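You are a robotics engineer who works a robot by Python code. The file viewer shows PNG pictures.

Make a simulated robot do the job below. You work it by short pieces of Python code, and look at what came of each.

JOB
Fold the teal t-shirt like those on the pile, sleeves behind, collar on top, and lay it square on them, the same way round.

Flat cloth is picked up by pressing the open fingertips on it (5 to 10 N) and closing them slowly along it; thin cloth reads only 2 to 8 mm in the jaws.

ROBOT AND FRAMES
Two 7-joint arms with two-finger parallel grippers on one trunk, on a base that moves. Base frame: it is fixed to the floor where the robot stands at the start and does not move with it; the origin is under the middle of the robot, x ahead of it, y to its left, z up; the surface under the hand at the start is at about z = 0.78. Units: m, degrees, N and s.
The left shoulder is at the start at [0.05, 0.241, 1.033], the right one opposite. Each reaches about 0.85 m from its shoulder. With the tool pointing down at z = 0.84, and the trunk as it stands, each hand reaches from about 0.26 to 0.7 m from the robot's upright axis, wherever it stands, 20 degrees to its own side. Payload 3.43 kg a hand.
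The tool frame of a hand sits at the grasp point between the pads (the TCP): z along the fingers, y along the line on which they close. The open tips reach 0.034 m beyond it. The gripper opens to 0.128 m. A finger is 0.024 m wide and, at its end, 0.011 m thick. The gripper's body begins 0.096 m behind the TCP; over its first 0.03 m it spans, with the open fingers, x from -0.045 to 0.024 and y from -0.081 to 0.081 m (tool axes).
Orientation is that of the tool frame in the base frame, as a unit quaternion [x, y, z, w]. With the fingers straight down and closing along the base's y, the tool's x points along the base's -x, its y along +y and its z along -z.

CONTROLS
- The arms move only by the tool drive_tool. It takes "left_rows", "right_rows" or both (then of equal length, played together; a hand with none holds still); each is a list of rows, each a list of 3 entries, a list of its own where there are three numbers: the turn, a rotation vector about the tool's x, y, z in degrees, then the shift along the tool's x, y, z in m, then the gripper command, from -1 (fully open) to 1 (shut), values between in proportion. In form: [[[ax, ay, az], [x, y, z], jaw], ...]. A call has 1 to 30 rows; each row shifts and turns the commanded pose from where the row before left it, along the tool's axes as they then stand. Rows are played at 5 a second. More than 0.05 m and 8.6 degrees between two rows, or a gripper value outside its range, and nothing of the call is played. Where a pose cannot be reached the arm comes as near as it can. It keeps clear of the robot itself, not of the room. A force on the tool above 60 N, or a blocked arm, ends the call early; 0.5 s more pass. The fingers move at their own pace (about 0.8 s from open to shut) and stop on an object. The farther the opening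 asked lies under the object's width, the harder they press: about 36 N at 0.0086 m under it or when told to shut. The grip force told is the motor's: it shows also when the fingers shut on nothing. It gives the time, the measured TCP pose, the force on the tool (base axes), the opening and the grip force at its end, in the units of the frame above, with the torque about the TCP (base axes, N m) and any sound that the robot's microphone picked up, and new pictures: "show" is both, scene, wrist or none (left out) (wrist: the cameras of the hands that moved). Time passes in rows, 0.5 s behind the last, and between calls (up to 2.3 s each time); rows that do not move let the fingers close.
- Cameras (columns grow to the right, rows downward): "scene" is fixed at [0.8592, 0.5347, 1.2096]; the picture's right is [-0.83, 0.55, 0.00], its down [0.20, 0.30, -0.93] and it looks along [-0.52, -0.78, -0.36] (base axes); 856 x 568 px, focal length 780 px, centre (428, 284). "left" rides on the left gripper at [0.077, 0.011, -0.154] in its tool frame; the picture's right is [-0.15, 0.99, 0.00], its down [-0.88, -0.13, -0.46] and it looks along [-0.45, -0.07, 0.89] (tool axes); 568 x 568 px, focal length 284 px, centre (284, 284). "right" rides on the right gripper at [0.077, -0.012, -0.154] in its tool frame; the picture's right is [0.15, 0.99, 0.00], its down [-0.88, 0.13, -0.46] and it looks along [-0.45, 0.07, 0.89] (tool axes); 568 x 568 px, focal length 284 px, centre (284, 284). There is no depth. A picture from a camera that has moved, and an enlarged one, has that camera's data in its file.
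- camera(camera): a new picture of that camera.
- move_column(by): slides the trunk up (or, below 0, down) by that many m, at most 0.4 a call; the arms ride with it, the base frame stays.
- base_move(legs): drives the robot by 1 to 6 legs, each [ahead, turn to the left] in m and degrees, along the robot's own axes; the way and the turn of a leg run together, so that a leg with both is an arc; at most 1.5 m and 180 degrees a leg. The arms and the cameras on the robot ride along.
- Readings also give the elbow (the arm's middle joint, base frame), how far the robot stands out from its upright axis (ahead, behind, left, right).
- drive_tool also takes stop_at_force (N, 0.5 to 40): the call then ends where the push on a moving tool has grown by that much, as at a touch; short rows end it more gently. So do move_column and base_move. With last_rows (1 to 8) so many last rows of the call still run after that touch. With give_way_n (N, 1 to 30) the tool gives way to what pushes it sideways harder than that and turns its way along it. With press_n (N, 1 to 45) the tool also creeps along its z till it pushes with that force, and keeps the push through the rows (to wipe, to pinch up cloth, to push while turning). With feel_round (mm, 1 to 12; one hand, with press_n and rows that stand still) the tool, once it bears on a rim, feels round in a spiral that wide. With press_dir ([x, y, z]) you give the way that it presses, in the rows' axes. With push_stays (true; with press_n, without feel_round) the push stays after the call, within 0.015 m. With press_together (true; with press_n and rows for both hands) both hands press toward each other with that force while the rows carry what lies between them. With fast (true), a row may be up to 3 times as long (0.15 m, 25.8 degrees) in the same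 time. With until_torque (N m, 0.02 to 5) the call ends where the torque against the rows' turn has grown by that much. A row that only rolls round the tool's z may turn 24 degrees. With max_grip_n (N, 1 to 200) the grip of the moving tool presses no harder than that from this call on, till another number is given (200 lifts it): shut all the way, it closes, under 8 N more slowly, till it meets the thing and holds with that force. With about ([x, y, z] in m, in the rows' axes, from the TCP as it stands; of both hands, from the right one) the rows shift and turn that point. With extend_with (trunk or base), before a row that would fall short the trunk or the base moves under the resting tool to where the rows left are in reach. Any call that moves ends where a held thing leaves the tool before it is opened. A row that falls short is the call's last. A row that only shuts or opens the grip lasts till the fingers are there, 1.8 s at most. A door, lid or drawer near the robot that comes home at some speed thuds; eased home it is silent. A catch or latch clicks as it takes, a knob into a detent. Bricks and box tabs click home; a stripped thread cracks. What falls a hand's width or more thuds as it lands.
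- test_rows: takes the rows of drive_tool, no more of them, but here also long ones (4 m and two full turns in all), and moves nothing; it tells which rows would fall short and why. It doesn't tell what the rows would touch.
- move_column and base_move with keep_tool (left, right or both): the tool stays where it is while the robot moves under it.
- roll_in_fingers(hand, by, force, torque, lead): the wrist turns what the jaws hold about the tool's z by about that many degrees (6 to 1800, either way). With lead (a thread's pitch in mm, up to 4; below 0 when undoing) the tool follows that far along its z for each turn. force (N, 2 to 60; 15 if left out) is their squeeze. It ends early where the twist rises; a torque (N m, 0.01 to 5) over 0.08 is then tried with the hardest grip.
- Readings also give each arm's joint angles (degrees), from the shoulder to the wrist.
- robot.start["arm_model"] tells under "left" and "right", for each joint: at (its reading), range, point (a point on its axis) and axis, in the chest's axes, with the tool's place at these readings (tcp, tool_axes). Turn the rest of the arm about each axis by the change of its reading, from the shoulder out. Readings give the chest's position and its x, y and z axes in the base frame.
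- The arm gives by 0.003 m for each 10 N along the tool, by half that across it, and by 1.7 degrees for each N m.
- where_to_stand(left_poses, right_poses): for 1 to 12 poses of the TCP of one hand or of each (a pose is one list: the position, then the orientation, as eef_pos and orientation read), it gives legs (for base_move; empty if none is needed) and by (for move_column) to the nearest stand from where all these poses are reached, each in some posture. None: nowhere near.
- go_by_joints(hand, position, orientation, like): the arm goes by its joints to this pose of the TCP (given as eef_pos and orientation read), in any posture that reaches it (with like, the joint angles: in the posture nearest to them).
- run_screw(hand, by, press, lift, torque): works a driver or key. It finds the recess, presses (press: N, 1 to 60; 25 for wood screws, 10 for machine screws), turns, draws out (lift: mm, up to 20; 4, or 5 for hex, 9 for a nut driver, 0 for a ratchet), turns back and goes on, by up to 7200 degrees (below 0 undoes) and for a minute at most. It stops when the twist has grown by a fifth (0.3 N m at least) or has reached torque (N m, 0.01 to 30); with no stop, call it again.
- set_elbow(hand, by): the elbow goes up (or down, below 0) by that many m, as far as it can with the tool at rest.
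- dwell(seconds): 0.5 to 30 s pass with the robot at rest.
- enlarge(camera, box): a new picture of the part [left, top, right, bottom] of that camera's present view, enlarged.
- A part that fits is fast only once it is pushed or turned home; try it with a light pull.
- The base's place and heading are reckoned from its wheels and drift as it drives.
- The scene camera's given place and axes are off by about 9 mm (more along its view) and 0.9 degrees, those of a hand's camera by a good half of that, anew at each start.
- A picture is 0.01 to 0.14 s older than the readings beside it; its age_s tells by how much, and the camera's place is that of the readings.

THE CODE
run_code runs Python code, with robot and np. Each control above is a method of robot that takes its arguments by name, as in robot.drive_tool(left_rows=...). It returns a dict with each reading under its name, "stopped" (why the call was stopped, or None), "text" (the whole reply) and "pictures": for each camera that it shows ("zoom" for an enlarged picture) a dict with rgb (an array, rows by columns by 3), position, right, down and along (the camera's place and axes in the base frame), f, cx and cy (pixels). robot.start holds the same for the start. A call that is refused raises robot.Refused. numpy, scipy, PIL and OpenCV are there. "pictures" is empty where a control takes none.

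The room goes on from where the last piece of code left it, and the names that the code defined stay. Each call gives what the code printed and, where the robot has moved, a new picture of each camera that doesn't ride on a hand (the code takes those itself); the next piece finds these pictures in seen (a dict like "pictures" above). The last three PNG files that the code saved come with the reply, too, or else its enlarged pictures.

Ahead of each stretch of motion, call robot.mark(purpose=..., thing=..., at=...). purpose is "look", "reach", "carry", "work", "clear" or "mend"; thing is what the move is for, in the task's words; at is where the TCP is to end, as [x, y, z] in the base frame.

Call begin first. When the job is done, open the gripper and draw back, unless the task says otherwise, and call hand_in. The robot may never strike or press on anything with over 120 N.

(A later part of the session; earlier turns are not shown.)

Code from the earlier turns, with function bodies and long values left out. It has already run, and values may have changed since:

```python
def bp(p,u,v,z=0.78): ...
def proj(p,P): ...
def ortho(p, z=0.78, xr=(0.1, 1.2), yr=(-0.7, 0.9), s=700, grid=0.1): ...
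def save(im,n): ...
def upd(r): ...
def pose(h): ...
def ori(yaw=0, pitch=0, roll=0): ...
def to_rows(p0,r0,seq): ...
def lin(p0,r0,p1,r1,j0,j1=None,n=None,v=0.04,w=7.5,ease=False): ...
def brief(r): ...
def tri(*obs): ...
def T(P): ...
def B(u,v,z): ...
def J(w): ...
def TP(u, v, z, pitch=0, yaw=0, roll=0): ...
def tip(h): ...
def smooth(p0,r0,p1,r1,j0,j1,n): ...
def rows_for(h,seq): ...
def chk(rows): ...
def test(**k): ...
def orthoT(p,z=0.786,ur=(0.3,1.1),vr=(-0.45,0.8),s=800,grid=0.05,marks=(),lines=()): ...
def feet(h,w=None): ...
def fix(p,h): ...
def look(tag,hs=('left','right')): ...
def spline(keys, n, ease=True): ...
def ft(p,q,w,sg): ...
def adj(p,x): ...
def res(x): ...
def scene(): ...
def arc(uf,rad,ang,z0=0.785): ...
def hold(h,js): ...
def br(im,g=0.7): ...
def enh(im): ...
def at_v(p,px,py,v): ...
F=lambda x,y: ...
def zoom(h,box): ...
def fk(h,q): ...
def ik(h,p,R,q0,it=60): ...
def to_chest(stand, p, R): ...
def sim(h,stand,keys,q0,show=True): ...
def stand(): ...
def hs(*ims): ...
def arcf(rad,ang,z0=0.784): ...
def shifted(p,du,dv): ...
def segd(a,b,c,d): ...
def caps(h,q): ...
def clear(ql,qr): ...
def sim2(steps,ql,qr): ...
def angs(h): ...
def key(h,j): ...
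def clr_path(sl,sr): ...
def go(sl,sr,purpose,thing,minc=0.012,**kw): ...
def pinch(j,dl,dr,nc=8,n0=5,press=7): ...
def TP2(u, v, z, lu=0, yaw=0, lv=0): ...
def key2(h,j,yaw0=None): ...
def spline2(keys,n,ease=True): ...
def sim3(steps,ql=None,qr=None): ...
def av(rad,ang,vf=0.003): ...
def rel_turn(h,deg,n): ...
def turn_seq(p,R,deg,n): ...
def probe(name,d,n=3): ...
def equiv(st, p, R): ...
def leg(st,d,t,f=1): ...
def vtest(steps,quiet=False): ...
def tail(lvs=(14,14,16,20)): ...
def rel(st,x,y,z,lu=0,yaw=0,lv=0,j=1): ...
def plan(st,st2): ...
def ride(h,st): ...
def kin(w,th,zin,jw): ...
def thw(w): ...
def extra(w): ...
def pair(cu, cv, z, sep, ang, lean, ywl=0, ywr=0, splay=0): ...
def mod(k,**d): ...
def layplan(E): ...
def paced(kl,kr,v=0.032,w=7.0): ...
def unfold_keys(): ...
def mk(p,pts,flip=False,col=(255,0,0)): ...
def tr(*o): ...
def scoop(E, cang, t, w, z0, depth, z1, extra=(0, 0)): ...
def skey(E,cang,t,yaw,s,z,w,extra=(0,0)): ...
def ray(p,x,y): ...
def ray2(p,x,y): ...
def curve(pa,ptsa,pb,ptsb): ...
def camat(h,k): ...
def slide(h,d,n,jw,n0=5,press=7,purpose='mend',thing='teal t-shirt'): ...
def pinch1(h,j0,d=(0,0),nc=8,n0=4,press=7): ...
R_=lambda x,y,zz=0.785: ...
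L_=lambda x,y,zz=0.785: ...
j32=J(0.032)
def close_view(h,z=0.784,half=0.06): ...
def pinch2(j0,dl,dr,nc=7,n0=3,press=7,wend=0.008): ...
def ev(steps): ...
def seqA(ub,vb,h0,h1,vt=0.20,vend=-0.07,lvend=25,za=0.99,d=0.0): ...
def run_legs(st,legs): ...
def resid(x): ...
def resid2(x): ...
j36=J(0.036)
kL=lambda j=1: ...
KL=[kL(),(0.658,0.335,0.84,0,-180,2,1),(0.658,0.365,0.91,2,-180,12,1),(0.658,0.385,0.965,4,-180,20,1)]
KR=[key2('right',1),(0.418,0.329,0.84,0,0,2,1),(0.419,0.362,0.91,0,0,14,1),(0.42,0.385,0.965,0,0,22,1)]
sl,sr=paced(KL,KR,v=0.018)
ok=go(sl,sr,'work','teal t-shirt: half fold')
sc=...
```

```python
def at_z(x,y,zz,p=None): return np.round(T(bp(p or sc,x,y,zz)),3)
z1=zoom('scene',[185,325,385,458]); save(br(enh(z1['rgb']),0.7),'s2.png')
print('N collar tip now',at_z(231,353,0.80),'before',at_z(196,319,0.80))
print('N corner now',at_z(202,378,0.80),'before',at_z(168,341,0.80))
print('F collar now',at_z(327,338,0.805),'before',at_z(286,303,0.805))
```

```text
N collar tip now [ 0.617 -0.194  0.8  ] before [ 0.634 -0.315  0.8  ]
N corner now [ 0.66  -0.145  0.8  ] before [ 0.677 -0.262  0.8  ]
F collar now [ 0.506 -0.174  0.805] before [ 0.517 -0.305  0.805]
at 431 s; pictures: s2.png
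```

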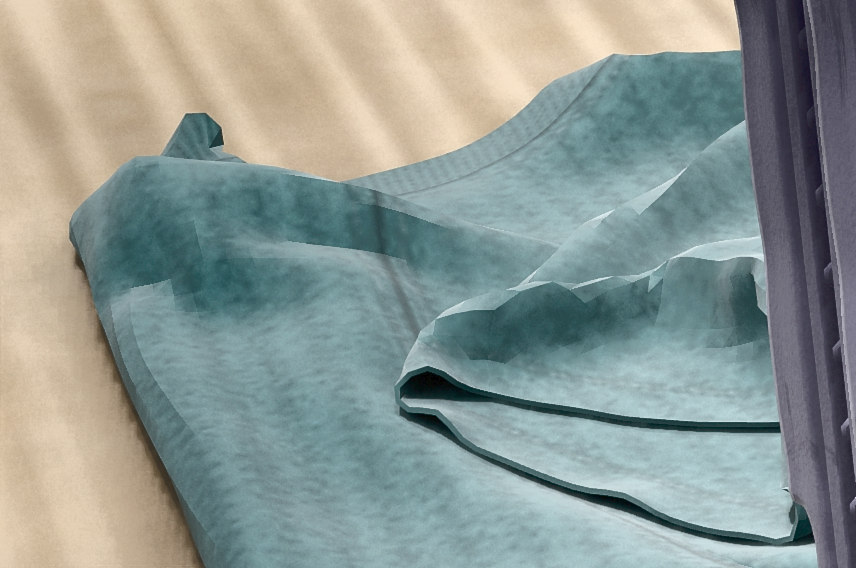

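```python
s0=stand()
for kl_,kr_ in [((0.658,0.40,1.055,6,-180,20,1),(0.42,0.40,1.055,0,0,22,1)),((0.658,0.40,1.055,0,-180,5,1),(0.42,0.40,1.055,6,0,24,1)),((0.658,0.40,1.055,-4,-180,0,1),(0.42,0.40,1.055,10,0,26,1)),((0.658,0.43,1.03,0,-180,5,1),(0.42,0.43,1.03,5,0,30,1))]:
    sim3([(s0,kl_,kr_)]); vtest([(s0,kl_,kr_)])
```

```text
[0.1, 0.19, -2.3] L [0.66 0.4  1.06] 0.000 [ 127   16 -106   56  102 -114 -145] R 0.000 [119 -12 -68  70 -67  90 -90] -0.022 ('fore', 'rail')
(np.float64(-0.022), 'fore', 'rail') every row is in reach
[0.1, 0.19, -2.3] L [0.66 0.4  1.06] 0.000 [ 124   18 -102   45  109 -115 -152] R 0.000 [120 -10 -69  78 -71  86 -86] 0.014 ('fore', 'rail')
(np.float64(0.014), 'fore', 'rail') every row is in reach
[0.1, 0.19, -2.3] L [0.66 0.4  1.06] 0.000 [ 125   15 -112   35  121 -115 -158] R 0.000 [120  -8 -69  83 -74  83 -82] 0.005 ('upper', 'rail')
(np.float64(0.005), 'upper', 'rail') every row is in reach
[0.1, 0.19, -2.3] L [0.66 0.43 1.03] 0.000 [ 123   25 -102   52  108 -112 -151] R 0.000 [115 -10 -71  82 -75  78 -83] 0.032 ('fore', 'rail')
(np.float64(0.032), 'fore', 'rail') every row is in reach
at 431 s; pictures: scene
```

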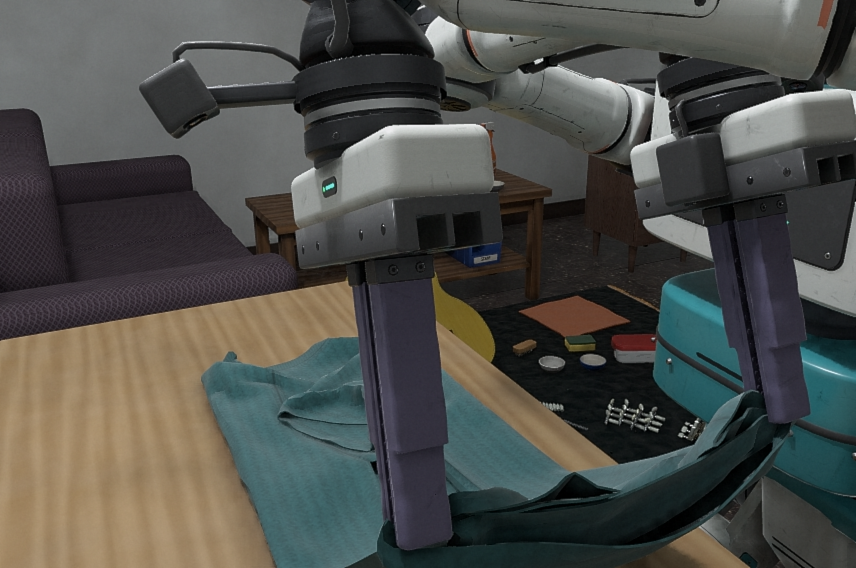

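```python
def sH(h,d=0): return leg(s0,d,h-s0[2])
P1=((0.658,0.43,1.03,0,-180,5,1),(0.42,0.43,1.03,5,0,30,1))
for vt,za,lvl,lvr,lur in [(0.24,1.04,0,18,5),(0.20,1.04,0,15,5),(0.20,1.04,-5,20,8),(0.17,1.03,-5,12,8)]:
    A_=((0.655,vt,za,3,-180,lvl,1),(0.417,vt,za,lur,0,lvr,1))
    steps=[(s0,)+P1,(s0,)+A_]+[(sH(h,0.03*(h+2.3)/-43),)+A_ for h in (-15,-30,-45)]
    s1=steps[-1][0]
    steps+=[(s1,(0.65,0.06,0.97,4,-180,14,1),(0.415,0.06,0.97,0,0,20,1)),(s1,(0.645,-0.055,0.83,5,-180,28,1),(0.425,-0.055,0.83,0,0,30,1))]
    print(vt,*ev(steps),sep='\n  ')
    vtest(steps)
```

```text
0.24
  [0.0, 0.0, 0.0, 0.0, 0.005, 0.0, 0.0]
  [0.032, 0.058, 0.104, 0.1, 0.035, 0.121, 0.095]
  [-10, 2, 2, -12, -23, 2, 1]
(np.float64(0.032), 'fore', 'rail') left hand would fall short: row 5 (row 5: joint 1, 6 at its end (1 is at the shoulder); short by 0.006 m and 0.0 degrees; the last pose || right hand would fall short: row 5, 6 (row 5: the arm would meet the robot's body; short by 0.046 m and 8.0 degrees; another posture of
0.2
  [0.0, 0.0, 0.0, 0.0, 0.0, 0.0, 0.0]
  [0.032, 0.043, 0.102, 0.125, 0.066, 0.122, 0.096]
  [-10, -7, 6, -7, -21, 0, 3]
(np.float64(0.032), 'fore', 'rail') right hand would fall short: row 5 (row 5: the arm would meet the robot's body; short by 0.014 m and 3.0 degrees; another posture of th
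0.2
  [0.0, 0.0, 0.0, 0.0, 0.0, 0.0, 0.0]
  [0.032, 0.085, 0.131, 0.134, 0.068, 0.122, 0.097]
  [-10, -1, 11, -3, -16, 0, 4]
(np.float64(0.032), 'fore', 'rail') every row is in reach
0.17
  [0.0, 0.0, 0.0, 0.0, 0.0, 0.0, 0.0]
  [0.032, 0.067, 0.122, 0.139, 0.091, 0.122, 0.098]
  [-10, -6, 10, -3, -16, 0, 6]
(np.float64(0.032), 'fore', 'rail') every row is in reach
at 431 s; pictures: scene
```

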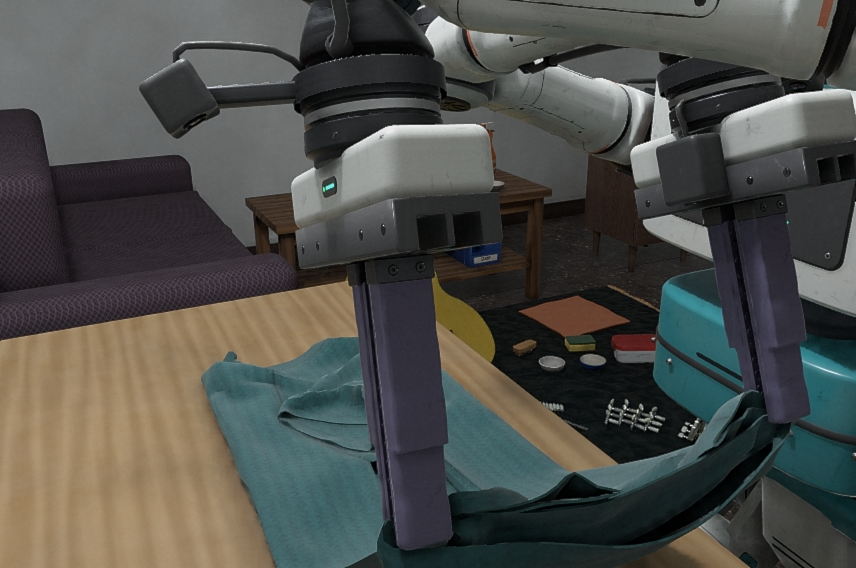

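```python
A_=((0.655,0.18,1.005,3,-180,-3,1),(0.417,0.18,1.005,5,0,17,1))
steps=[(s0,)+A_]+[(sH(h,0.03*(h+2.3)/-43),)+A_ for h in (-8,-15,-22,-30,-38,-46)]
print(*ev(steps),sep='\n  '); vtest(steps)
KL=[kL(),(0.658,0.41,1.0,2,-180,10,1),P1[0]]
KR=[key2('right',1),(0.42,0.41,1.0,3,0,27,1),P1[1]]
sl,sr=paced(KL,KR,v=0.018)
KL=[P1[0],(0.657,0.31,1.04,2,-180,0,1),A_[0]]; KR=[P1[1],(0.419,0.31,1.04,5,0,24,1),A_[1]]
a,b=paced(KL,KR,v=0.026); sl+=a; sr+=b
ok=go(sl,sr,'work','teal t-shirt: half fold')
if ok:
    r=look('e3'); sc=scene()
```

```text
[0.0, 0.0, 0.0, 0.0, 0.0, 0.0, 0.0]
  [0.082, 0.106, 0.125, 0.138, 0.139, 0.118, 0.08]
  [-3, 9, 13, 6, -2, -9, -16]
(np.float64(0.08), 'upper', 'fing') every row is in reach
(17, np.float64(3.9), np.float64(0.025)) (17, np.float64(2.2), np.float64(0.025)) (np.float64(0.026), 'fore', 'rail')
every row is in reach
stopped None t 435.3
left [0.671, 0.0944, 1.0387] [0.997, -0.065, 0.027, 0.031] F [-1.0, -0.7, 2.5] open 0.0028 gf 25.8 q [118.1, -1.7, -95.6, 40.8, 113.5, -102.2, -133.0] elb [0.479, 0.331, 1.179]
right [0.4329, 0.1135, 1.0377] [0.064, 0.986, 0.145, 0.054] F [-0.4, -0.5, -0.3] open 0.0034 gf 36.6 q [111.1, 25.2, -66.3, 112.2, -64.4, 94.1, -86.7] elb [0.373, -0.228, 1.146]
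[0.6546 0.1803 1.0048] [0.417  0.1797 1.0053]
at 436 s; pictures: scene, e3.png
```

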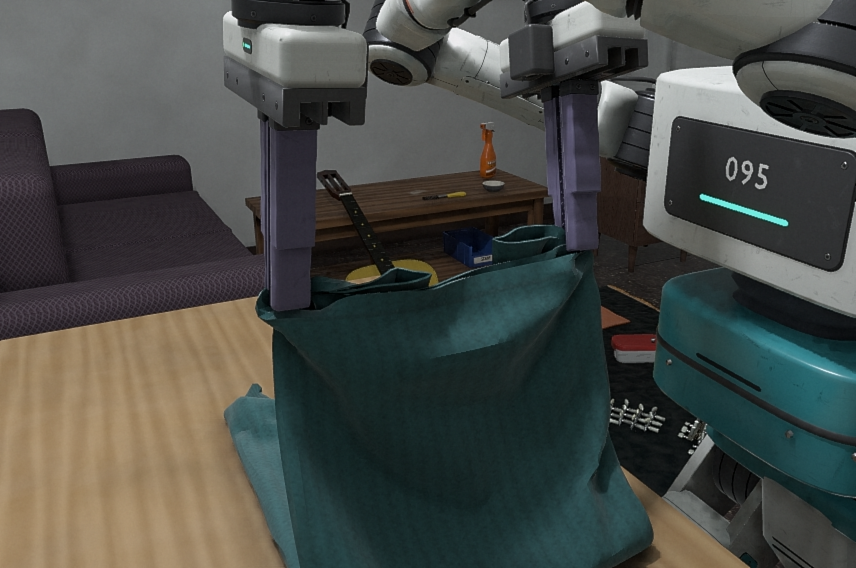

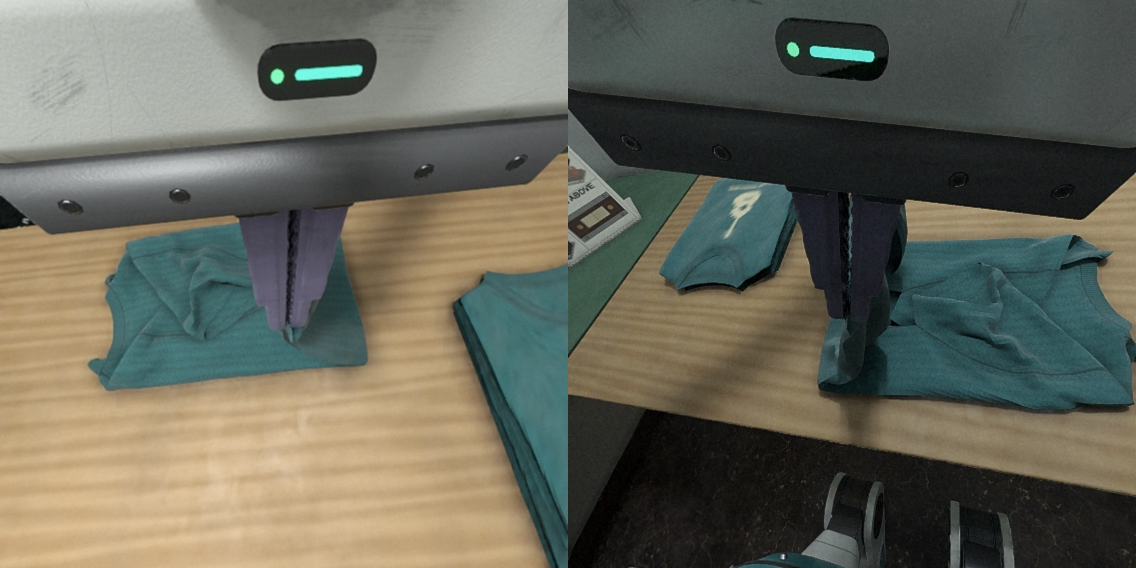

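```python
o2=orthoT(r['right'],z=0.79,ur=(0.3,0.75),vr=(-0.2,0.35),s=1000); o1=orthoT(r['left'],z=0.79,ur=(0.3,0.75),vr=(-0.2,0.35),s=1000)
robot.mark(purpose='work',thing='teal t-shirt: half fold',at=[float(x) for x in pose('right')[0]])
r=upd(robot.base_move(legs=[[0.03,-42]],keep_tool='both')); brief(r); print(r['text'][:300]); print(stand(),tip('left'),tip('right'))
r=look('e4'); sc=scene()
o2=orthoT(r['right'],z=0.79,ur=(0.3,0.75),vr=(-0.2,0.35),s=1000); o1=orthoT(r['left'],z=0.79,ur=(0.3,0.75),vr=(-0.2,0.35),s=1000)
save(br(hs(np.array(o1),np.array(o2)),0.7),'s3.png')
```

```text
stopped None t 442.5
left [0.6698, 0.0858, 1.0395] [0.996, -0.077, 0.025, 0.027] F [-1.7, -0.8, 2.9] open 0.0028 gf 25.8 q [136.6, 68.1, -101.0, 103.0, 112.5, -113.9, -97.9] elb [0.651, 0.363, 1.13]
right [0.4325, 0.1092, 1.0379] [0.072, 0.985, 0.145, 0.056] F [-0.7, -1.8, -1.1] open 0.0034 gf 35.9 q [112.4, -15.2, -65.0, 84.7, -66.1, 91.8, -115.5] elb [0.228, -0.177, 1.156]
clock: 442.5
left_eef_pos: [0.6698, 0.0858, 1.0395]
left_orientation: [0.996, -0.077, 0.025, 0.027]
left_ft_force: [-1.7, -0.8, 2.9]
left_ft_torque: [0.74, 0.25, -0.14]
left_opening: 0.0028
left_gripper_force: 25.8
left_joint angles: [136.6, 68.1, -101.0, 103.0, 112.5, -113.9, -97.9]
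left_elbow: [0.
(np.float64(0.1254), np.float64(0.1808), -45.4, np.float64(1.0357)) [0.65436719 0.1718933  1.00559214] [0.41743308 0.17539089 1.00554365]
at 443 s; pictures: scene, e4.png, s3.png
```

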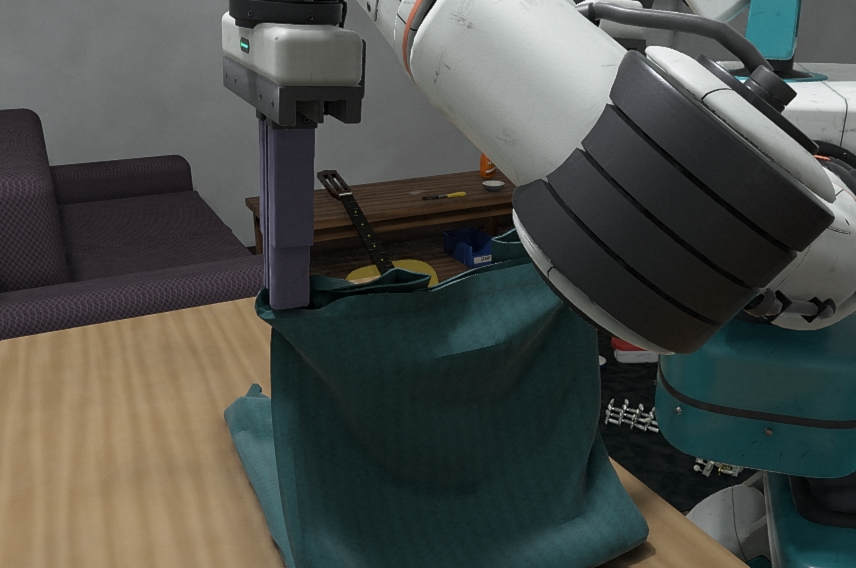

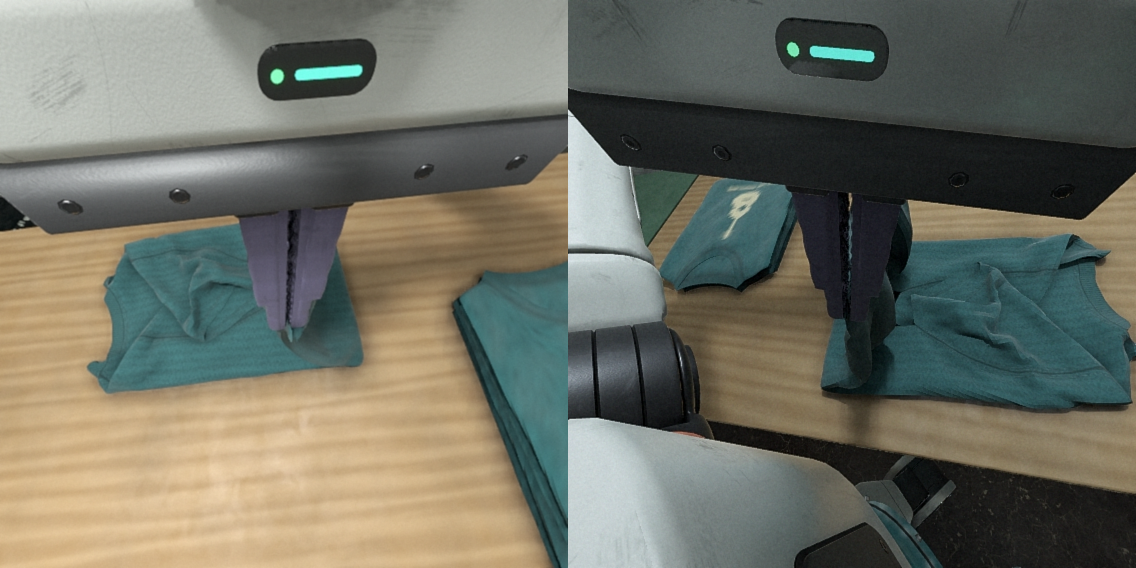

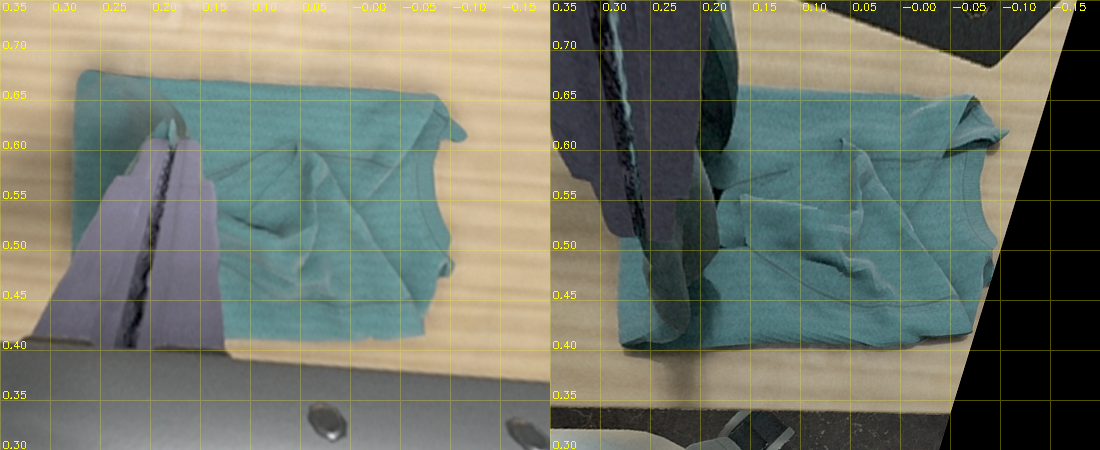

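```python
KL=[kL(),(0.650,0.08,0.972,4,-180,10,1),(0.646,0.003,0.903,4,-180,21,1),(0.643,-0.022,0.852,4,-180,27,1)]
KR=[key2('right',1),(0.417,0.08,0.972,2,0,22,1),(0.416,0.005,0.903,0,0,28,1),(0.415,-0.019,0.852,0,0,31,1)]
sl,sr=paced(KL,KR,v=0.02)
ok=go(sl,sr,'work','teal t-shirt: half fold')
if ok:
    r=look('e5'); sc=scene()
    o2=orthoT(r['right'],z=0.795,ur=(0.3,0.75),vr=(-0.2,0.35),s=1000,lines=feet('right')); o1=orthoT(r['left'],z=0.795,ur=(0.3,0.75),vr=(-0.2,0.35),s=1000,lines=feet('left'))
    save(br(hs(np.array(o1),np.array(o2)),0.7),'s3.png')
```

```text
(15, np.float64(2.5), np.float64(0.02)) (15, np.float64(1.2), np.float64(0.02)) (np.float64(0.095), 'upper', 'fing')
every row is in reach
stopped None t 446.4
left [0.6298, -0.1219, 0.8824] [0.97, -0.064, 0.053, -0.227] F [-0.8, 0.0, 4.1] open 0.0028 gf 25.5 q [110.6, 13.8, -119.3, 60.7, 112.5, -106.5, -96.2] elb [0.591, 0.073, 1.133]
right [0.4064, -0.0912, 0.8812] [0.064, 0.962, 0.266, 0.015] F [-0.2, -0.9, 1.6] open 0.0034 gf 36.1 q [81.6, 15.4, -70.7, 92.9, -70.9, 90.9, -145.9] elb [0.118, -0.302, 0.997]
[ 0.6429 -0.0223  0.8521] [ 0.4147 -0.0192  0.852 ]
at 447 s; pictures: scene, e5.png, s3.png
```

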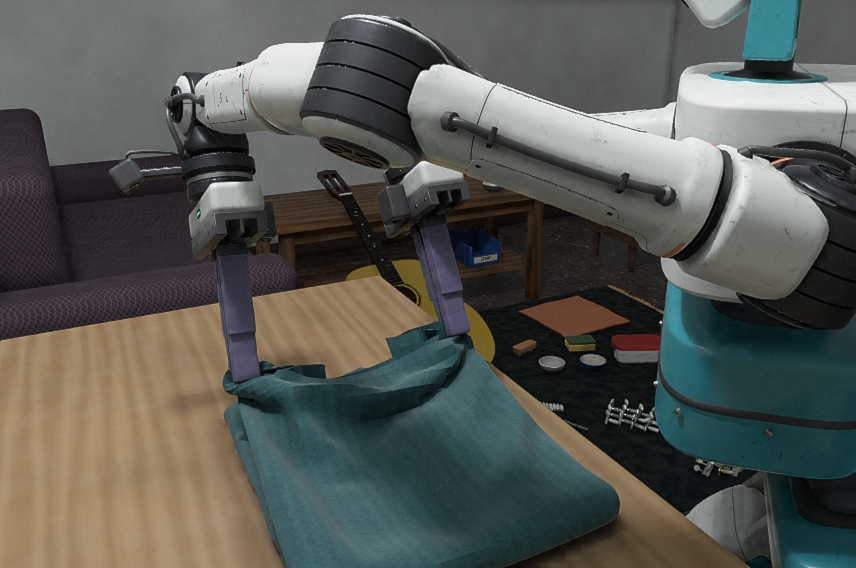

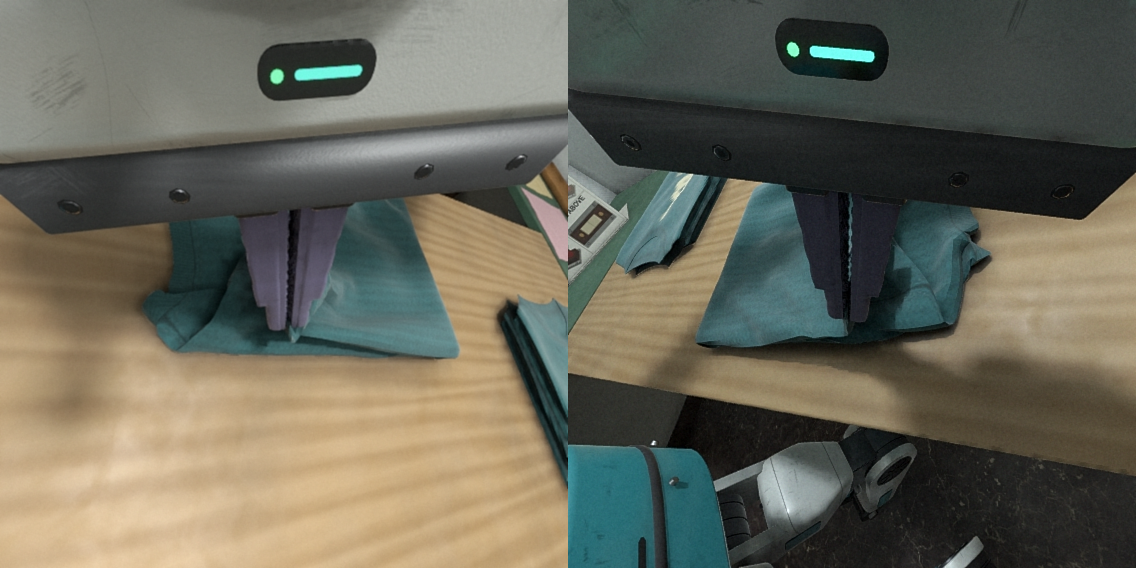

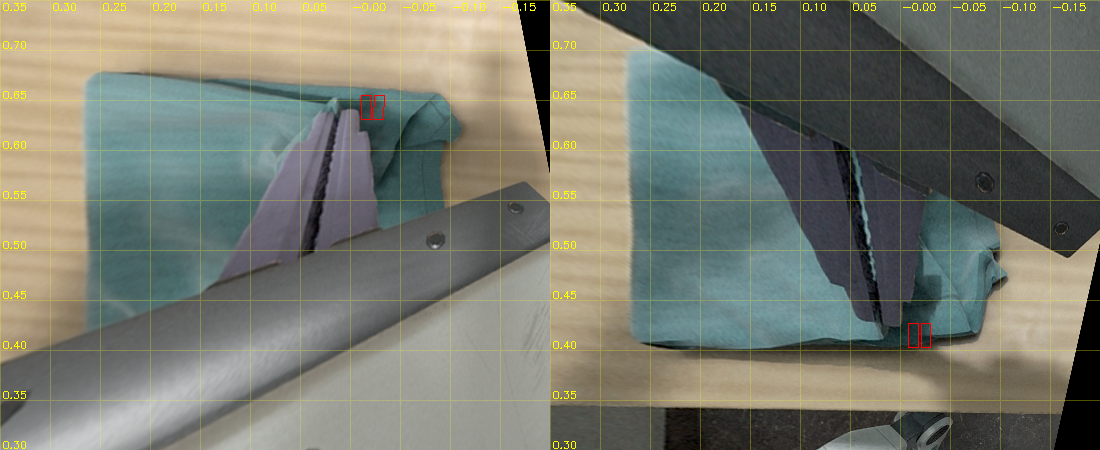

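```python
z1=zoom('scene',[200,300,500,500]); save(br(enh(z1['rgb']),0.7),'s2.png')
tr((sc,619,512),(r['right'],567-(697-568),567-342))
zr=zoom('right',[130,190,460,330]); save(br(enh(zr['rgb'])[::-1,::-1],0.7),'s1.png')
print(np.round(T(r['right']['position']),3),np.round(T(r['left']['position']),3))
for zz in (0.79,0.80,0.81): print(zz,np.round(T(bp(r['left'],567-458,567-352,zz)),3))
```

```text
[0.4061 0.2452 0.8023] [array([0. , 0.1]), array([0., 0.])]
[ 0.337 -0.127  1.007] [ 0.704 -0.119  1.02 ]
0.79 [0.671 0.268 0.79 ]
0.8 [0.673 0.251 0.8  ]
0.81 [0.674 0.234 0.81 ]
at 447 s; pictures: s2.png, s1.png
```

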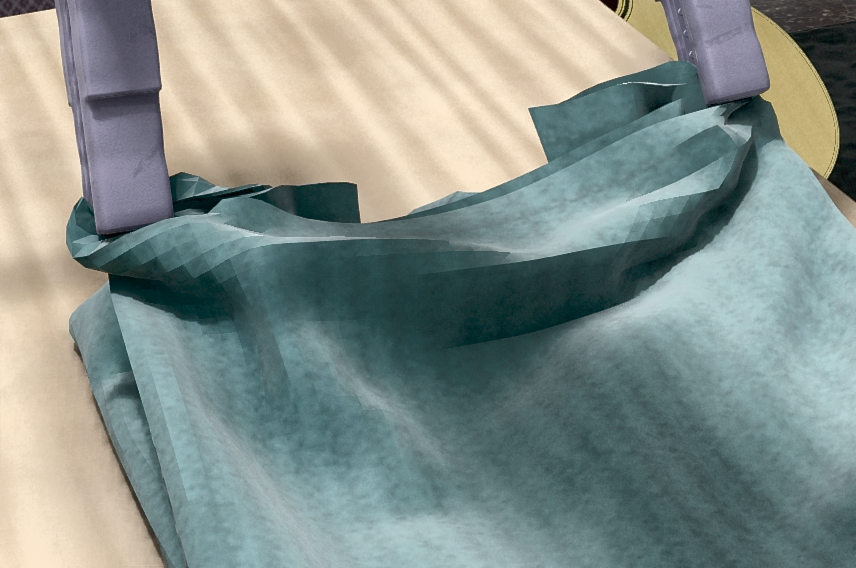

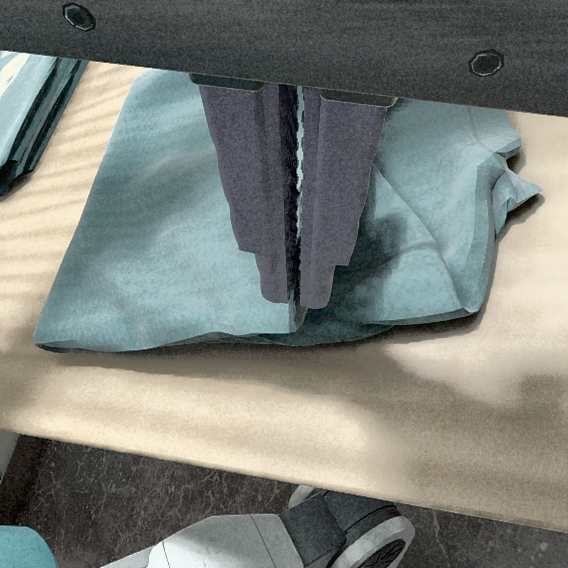

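```python
KL=[kL(),(0.653,-0.036,0.833,6,-180,36,1)]
KR=[key2('right',1),(0.410,-0.033,0.833,0,0,48,1)]
sl,sr=paced(KL,KR,v=0.008,w=4)
ok=go(sl,sr,'work','teal t-shirt: half fold')
if ok:
    r=look('e6'); sc=scene()
    z1=zoom('scene',[200,300,500,500]); save(br(enh(z1['rgb']),0.7),'s2.png')
```

```text
(6, np.float64(1.9), np.float64(0.006)) (6, np.float64(3.4), np.float64(0.007)) (np.float64(0.113), 'fore', 'fore')
every row is in reach
stopped None t 448.0
left [0.6371, -0.1412, 0.8603] [0.947, -0.063, 0.07, -0.307] F [-2.5, 0.3, 3.9] open 0.0028 gf 26.0 q [101.9, 0.9, -123.1, 37.9, 108.7, -114.1, -106.2] elb [0.546, 0.018, 1.088]
right [0.399, -0.1117, 0.8561] [0.059, 0.912, 0.405, 0.029] F [0.7, -1.2, 0.1] open 0.0034 gf 35.7 q [70.6, 20.8, -66.3, 87.3, -63.8, 89.1, -159.3] elb [0.083, -0.304, 0.944]
[ 0.6534 -0.0356  0.833 ] [ 0.4104 -0.0327  0.8333]
at 448 s; pictures: scene, e6.png, s2.png
```

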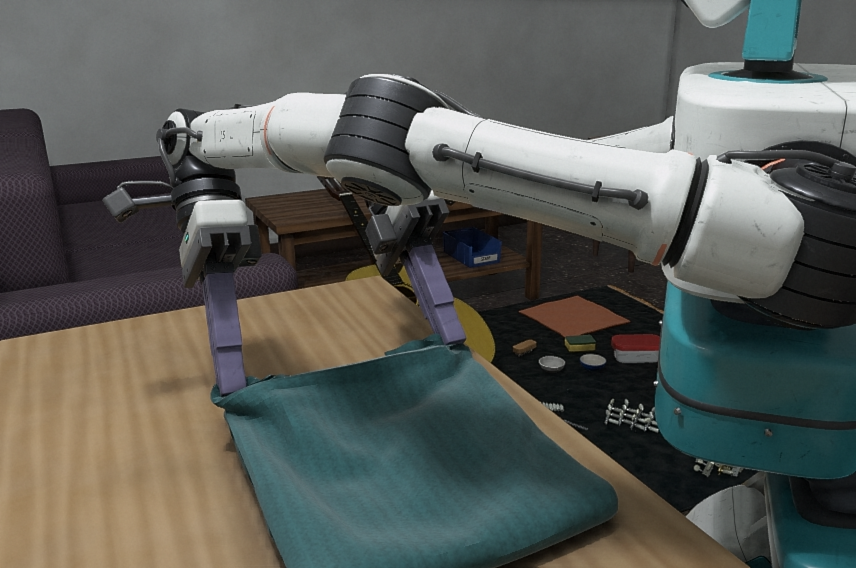

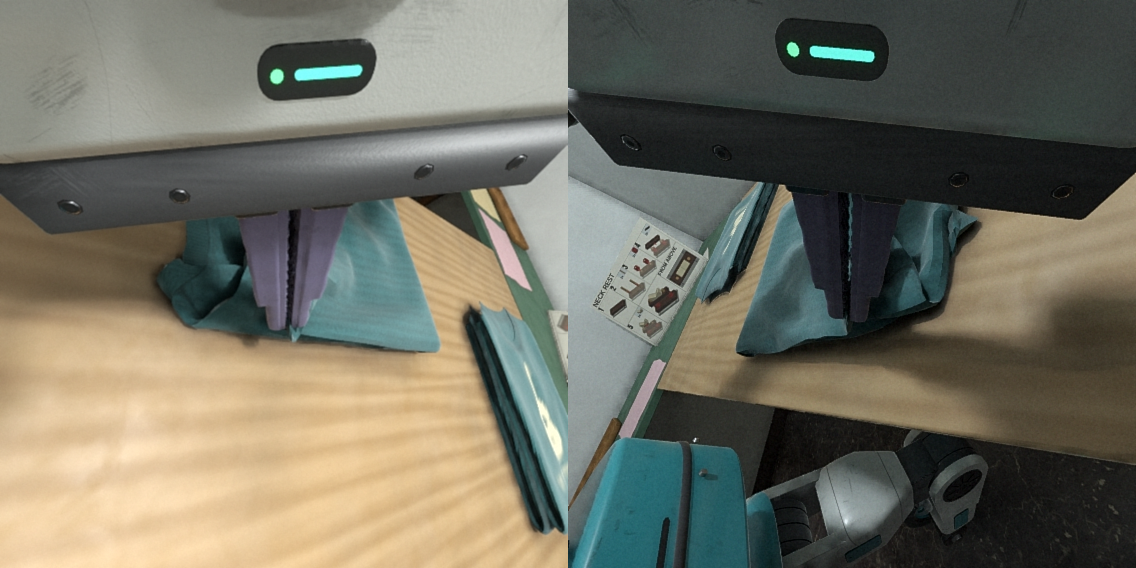

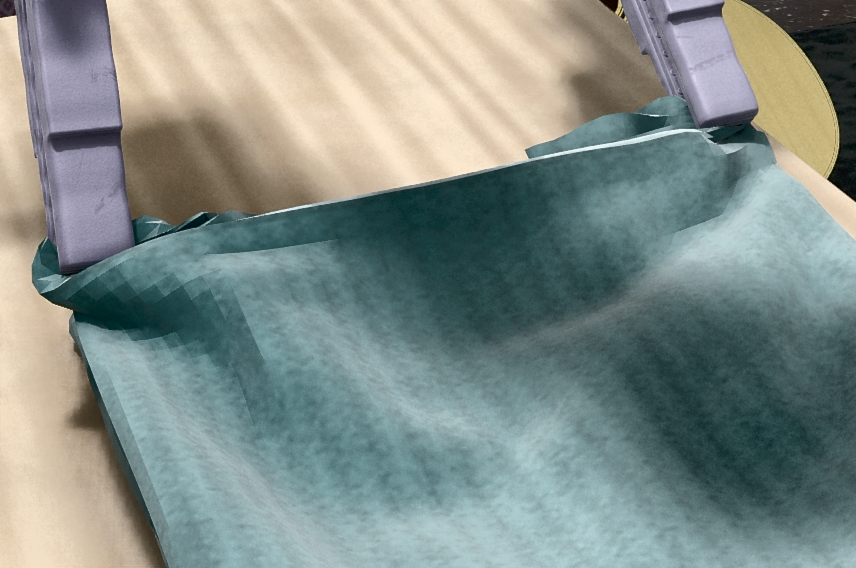

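```python
k1L=(0.652,-0.042,0.824,7,-180,35,1); k1R=(0.411,-0.040,0.824,0,0,48,1)
sl=spline2([kL(),k1L],2); sr=spline2([key2('right',1),k1R],2)
jo=J(0.02)
k2L=(0.652,-0.052,0.828,8,-180,32,jo); k2R=(0.411,-0.050,0.829,0,0,47,jo)
sl+=spline2([k1L,k2L],4); sr+=spline2([k1R,k2R],4)
j60=J(0.06)
KL=[k2L,(0.648,-0.078,0.852,8,-180,22,J(0.03)),(0.636,-0.07,0.89,2,-180,8,j60)]
KR=[k2R,(0.413,-0.082,0.853,0,0,35,J(0.03)),(0.43,-0.07,0.89,0,0,12,j60)]
a,b=paced(KL,KR,v=0.018,w=6); sl+=a; sr+=b
ok=go(sl,sr,'clear','teal t-shirt: half fold')
if ok:
    r=look('e7'); sc=scene()
    z1=zoom('scene',[200,320,500,520]); save(br(enh(z1['rgb']),0.7),'s2.png')
    o2=orthoT(r['right'],z=0.797,ur=(0.35,0.72),vr=(-0.16,0.12),s=2000,lines=feet('right')); o1=orthoT(r['left'],z=0.797,ur=(0.35,0.72),vr=(-0.16,0.12),s=2000,lines=feet('left'))
    save(br(hs(np.array(o1),np.array(o2)),0.7),'s3.png')
```

```text
(14, np.float64(4.2), np.float64(0.014)) (14, np.float64(5.5), np.float64(0.016)) (np.float64(0.101), 'fore', 'fore')
every row is in reach
stopped None t 452.1
left [0.6204, -0.1589, 0.9227] [0.995, -0.065, 0.022, -0.069] F [-0.4, -1.8, 3.6] open 0.0598 gf 0.0 q [115.2, 21.1, -112.0, 67.0, 113.7, -96.4, -93.9] elb [0.609, 0.11, 1.155]
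right [0.4155, -0.1339, 0.9229] [0.067, 0.992, 0.106, 0.009] F [0.0, -1.8, 0.0] open 0.0601 gf 0.0 q [94.1, 10.6, -73.7, 88.2, -76.1, 100.0, -143.9] elb [0.142, -0.291, 1.064]
[ 0.6371 -0.0707  0.8891] [ 0.4297 -0.0706  0.8897]
at 452 s; pictures: scene, e7.png, s2.png, s3.png
```

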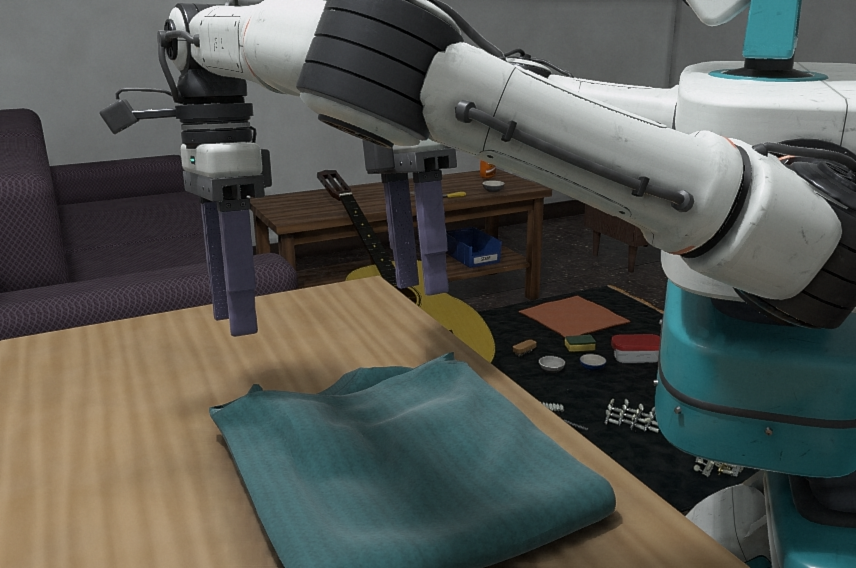

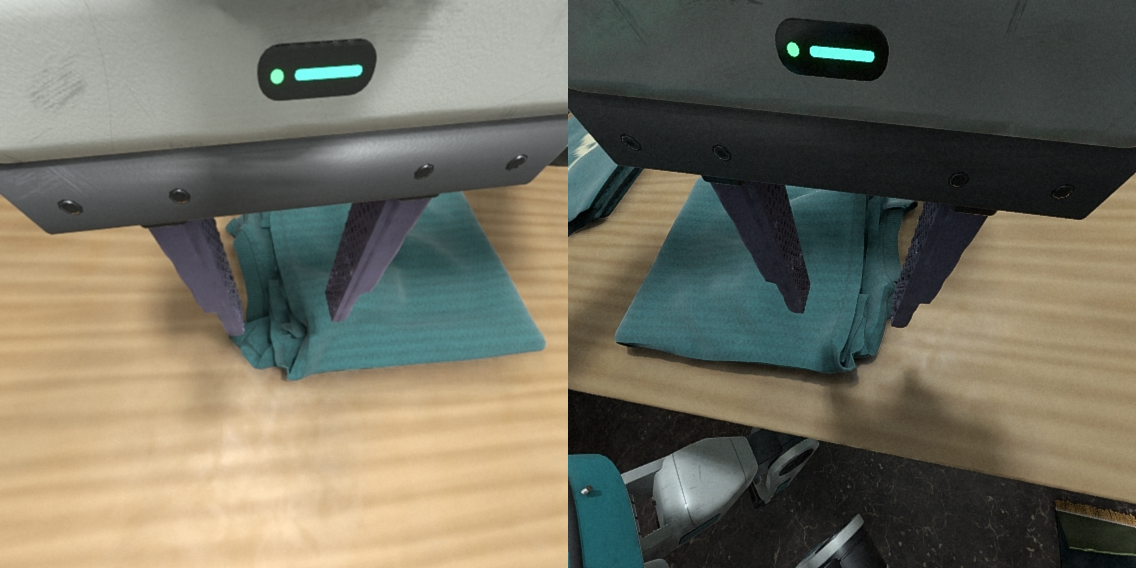

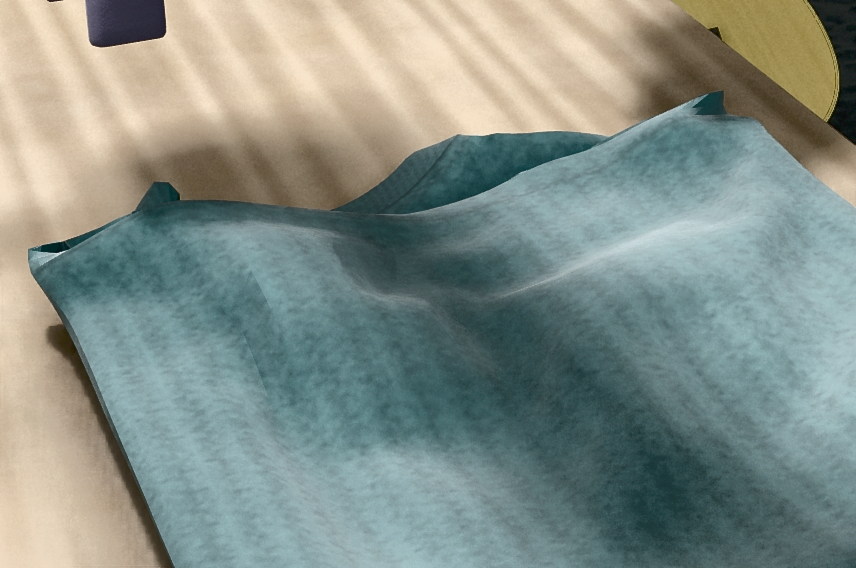

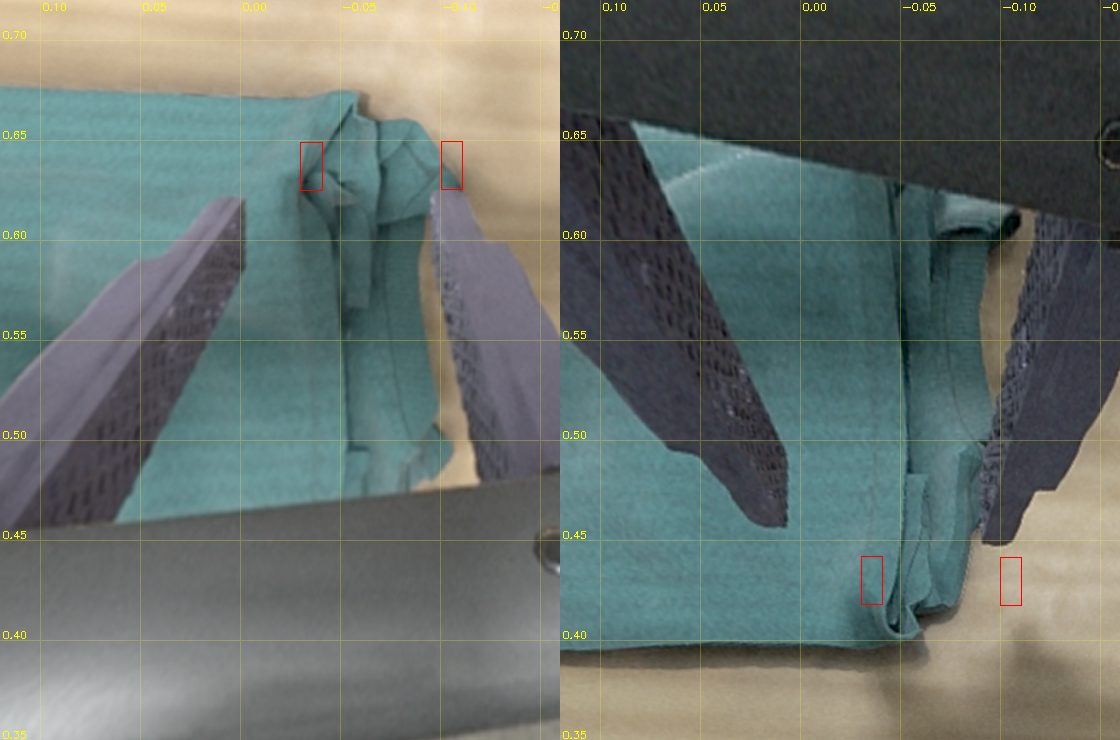

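```python
zl=zoom('left',[235,170,355,290]); zr=zoom('right',[215,175,335,295]); save(hs(br(enh(zl['rgb'])[::-1,::-1],0.7),br(enh(zr['rgb'])[::-1,::-1],0.7)),'s1.png')
print(np.round(T(zl['position']),3),np.round(T(zr['position']),3))
```

```text
[ 0.704 -0.108  1.077] [ 0.351 -0.123  1.07 ]
at 452 s; pictures: s1.png
```

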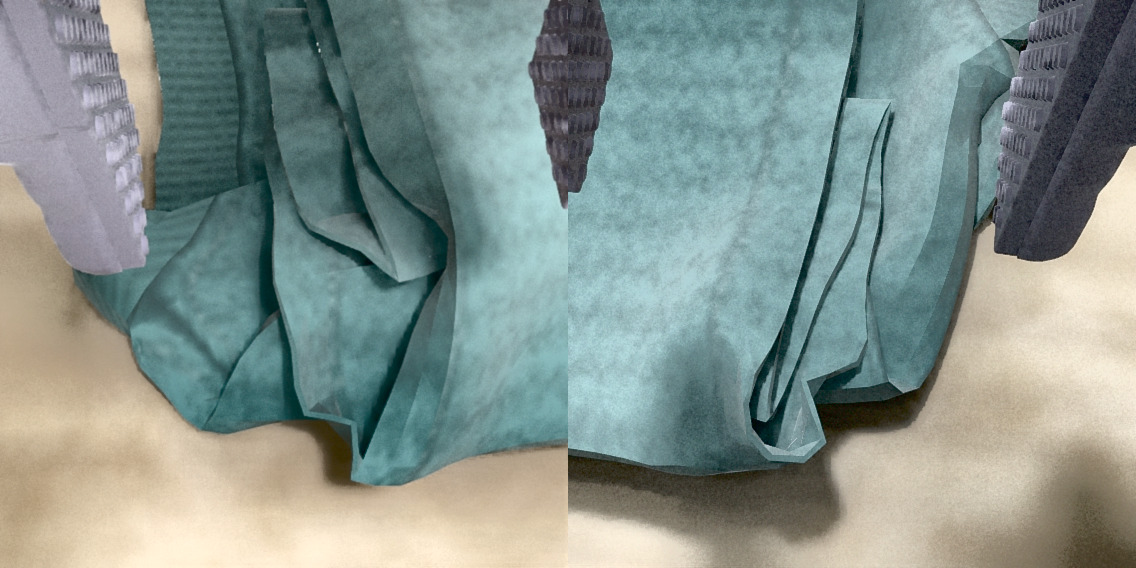

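```python
print([ (j_['range']) for j_ in robot.start['arm_model']['right']['joints']] if 'joints' in robot.start['arm_model']['right'] else robot.start['arm_model']['right'].keys())
s0=stand()
sP=(0.15,0.56,0,s0[3])
steps=[(s0,(0.644,-0.075,0.87,0,-180,4,1),(0.427,-0.06,0.89,0,-60,4,1)),
(s0,(0.644,-0.075,0.87,0,-180,4,1),(0.427,-0.06,0.89,0,-120,4,1)),
(s0,(0.644,-0.075,0.87,0,-180,4,1),(0.427,-0.06,0.87,0,-180,4,1)),
(s0,(0.644,-0.075,0.785,0,-180,4,1),(0.427,-0.06,0.785,0,-180,5,1)),
(s0,(0.644,-0.04,0.785,0,-180,14,1),(0.427,-0.035,0.785,0,-180,14,1)),
(s0,(0.644,0.0,0.95,0,-180,5,1),(0.427,0.0,0.95,0,-180,5,1)),
(s0,(0.644,0.0,1.10,8,-180,-12,1),(0.427,0.0,1.10,5,-180,-12,1)),
(s0,rel(s0,0.48,0.108,1.15,30,-90,0,1),rel(s0,0.48,-0.108,1.15,30,-90,0,1)),
(sP,rel(sP,0.48,0.108,1.15,30,-90,0,1),rel(sP,0.48,-0.108,1.15,30,-90,0,1)),
(sP,(0.89,0.673,1.12,55,-90,0,1),(0.89,0.457,1.12,55,-90,0,1)),
(sP,(0.75,0.673,0.98,50,-90,0,1),(0.75,0.457,0.98,50,-90,0,1)),
(sP,(0.63,0.673,0.86,55,-90,0,1),(0.63,0.457,0.86,55,-90,0,1))]
sim3(steps); vtest(steps)
```

```text
dict_keys(['at', 'range', 'point', 'axis', 'slides', 'tcp', 'tool_axes'])
[0.13, 0.18, -45.4] L [ 0.64 -0.08  0.87] 0.000 [ 113   25 -111   70  113  -92  -95] R 0.000 [101   7 -80  90 -76  98 -79] 0.085 ('rail', 'rail')
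[0.13, 0.18, -45.4] L [ 0.64 -0.08  0.87] 0.000 [ 113   25 -111   70  113  -92  -95] R 0.000 [105   7 -85  90 -72  94 -21] 0.089 ('wrist', 'rail')
[0.13, 0.18, -45.4] L [ 0.64 -0.08  0.87] 0.000 [ 113   25 -111   70  113  -92  -95] R 0.000 [108   8 -92  92 -69  88  38] 0.06 ('wrist', 'cam')
[0.13, 0.18, -45.4] L [ 0.64 -0.08  0.78] 0.000 [ 106   26 -115   73  109  -82  -93] R 0.000 [100   8 -98  95 -76  80  39] 0.06 ('wrist', 'cam')
[0.13, 0.18, -45.4] L [ 0.64 -0.04  0.78] 0.000 [ 106   23 -117   70  111  -91  -94] R 0.000 [ 96  10 -95  94 -73  77  36] 0.059 ('wrist', 'cam')
[0.13, 0.18, -45.4] L [0.64 0.   0.95] 0.000 [ 125   35 -111   79  117 -101  -94] R 0.000 [116   1 -84  86 -61  94  43] 0.059 ('wrist', 'cam')
[0.13, 0.18, -45.4] L [0.64 0.   1.1 ] 0.000 [ 139   39 -103   78  117 -103  -95] R 0.000 [136 -10 -79  66 -61 112  37] 0.047 ('wrist', 'cam')
[0.13, 0.18, -45.4] L [ 0.54 -0.09  1.15] 0.000 [ 150   25 -105   86  117  -91  -32] R 0.000 [130  25 -76  86 -82 109 -27] 0.058 ('wrist', 'cam')
[0.15, 0.56, 0.0] L [0.63 0.67 1.15] 0.000 [ 150   25 -105   86  117  -91  -32] R 0.000 [130  25 -76  86 -82 109 -27] 0.058 ('wrist', 'cam')
[0.15, 0.56, 0.0] L [0.89 0.67 1.12] 0.000 [ 130   14 -115   63   89  -58  -38] R 0.000 [ 115   16  -87   62 -114   73  -41] 0.058 ('wrist', 'cam')
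[0.15, 0.56, 0.0] L [0.75 0.67 0.98] 0.000 [ 136   27 -123  110   74  -59   -2] R 0.000 [ 110   32  -91  109 -120   82  -11] 0.058 ('wrist', 'cam')
[0.15, 0.56, 0.0] L [0.63 0.67 0.86] 0.000 [ 127   22 -129  140   43  -77   39] R 0.000 [  99   32 -104  139 -144   96   19] 0.058 ('wrist', 'cam')
(np.float64(0.047), 'wrist', 'cam') every row is in reach
at 452 s; pictures: scene
```

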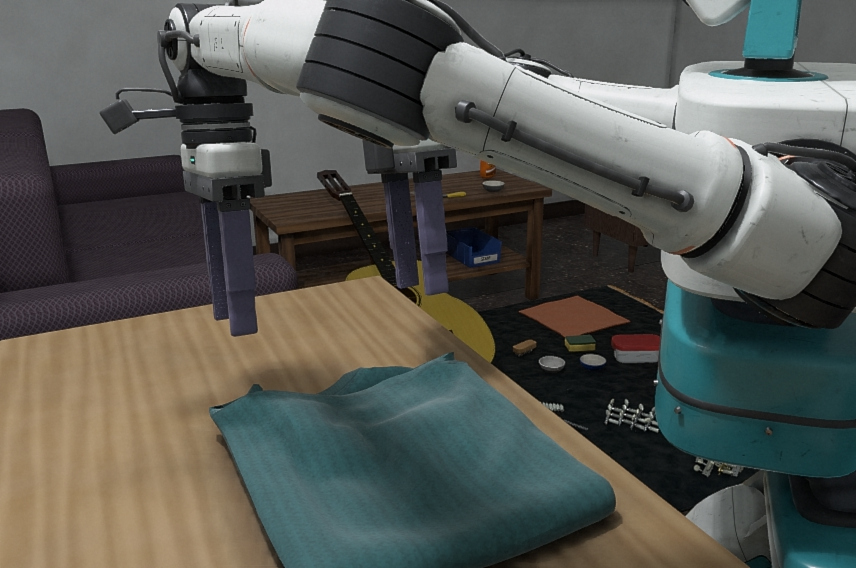

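```python
wL,wR=0.078,0.058
KL=[kL(j60),(0.642,-0.075,0.87,0,-180,6,J(wL)),(0.644,-0.077,0.842,0,-180,4.7,J(wL))]
KR=[key2('right',j60),(0.428,-0.064,0.872,0,-100,7,J(wR)),(0.427,-0.060,0.842,0,-180,6,J(wR))]
sl,sr=paced(KL,KR,v=0.02,w=8.2)
ok=go(sl,sr,'reach','teal t-shirt: shoulder corners')
if ok:
    zl=zoom('left',[205,160,375,330]); zr=zoom('right',[205,160,375,330]); save(hs(br(enh(zl['rgb'])[::-1,::-1],0.7),br(enh(zr['rgb'])[::-1,::-1],0.7)),'s2.png')
    save(hs(close_view('left',0.79,0.07),close_view('right',0.79,0.07)),'s1.png')
```

```text
(23, np.float64(0.3), np.float64(0.004)) (23, np.float64(8.2), np.float64(0.004)) (np.float64(0.06), 'wrist', 'cam')
every row is in reach
stopped None t 457.3
left [0.6275, -0.1637, 0.8755] [0.997, -0.067, 0.002, -0.041] F [-1.9, -1.6, 3.7] open 0.0757 gf 0.2 q [111.1, 24.0, -113.0, 69.5, 112.6, -89.0, -94.5] elb [0.623, 0.117, 1.133]
right [0.4148, -0.1191, 0.876] [0.996, -0.067, 0.002, -0.051] F [-1.8, -0.3, 2.4] open 0.0571 gf 0.1 q [105.1, 9.1, -93.5, 93.0, -70.4, 84.8, 37.9] elb [0.144, -0.279, 1.115]
[ 0.6436 -0.0765  0.8416] [ 0.4268 -0.0597  0.8422]
at 457 s; pictures: scene, s2.png, s1.png
```

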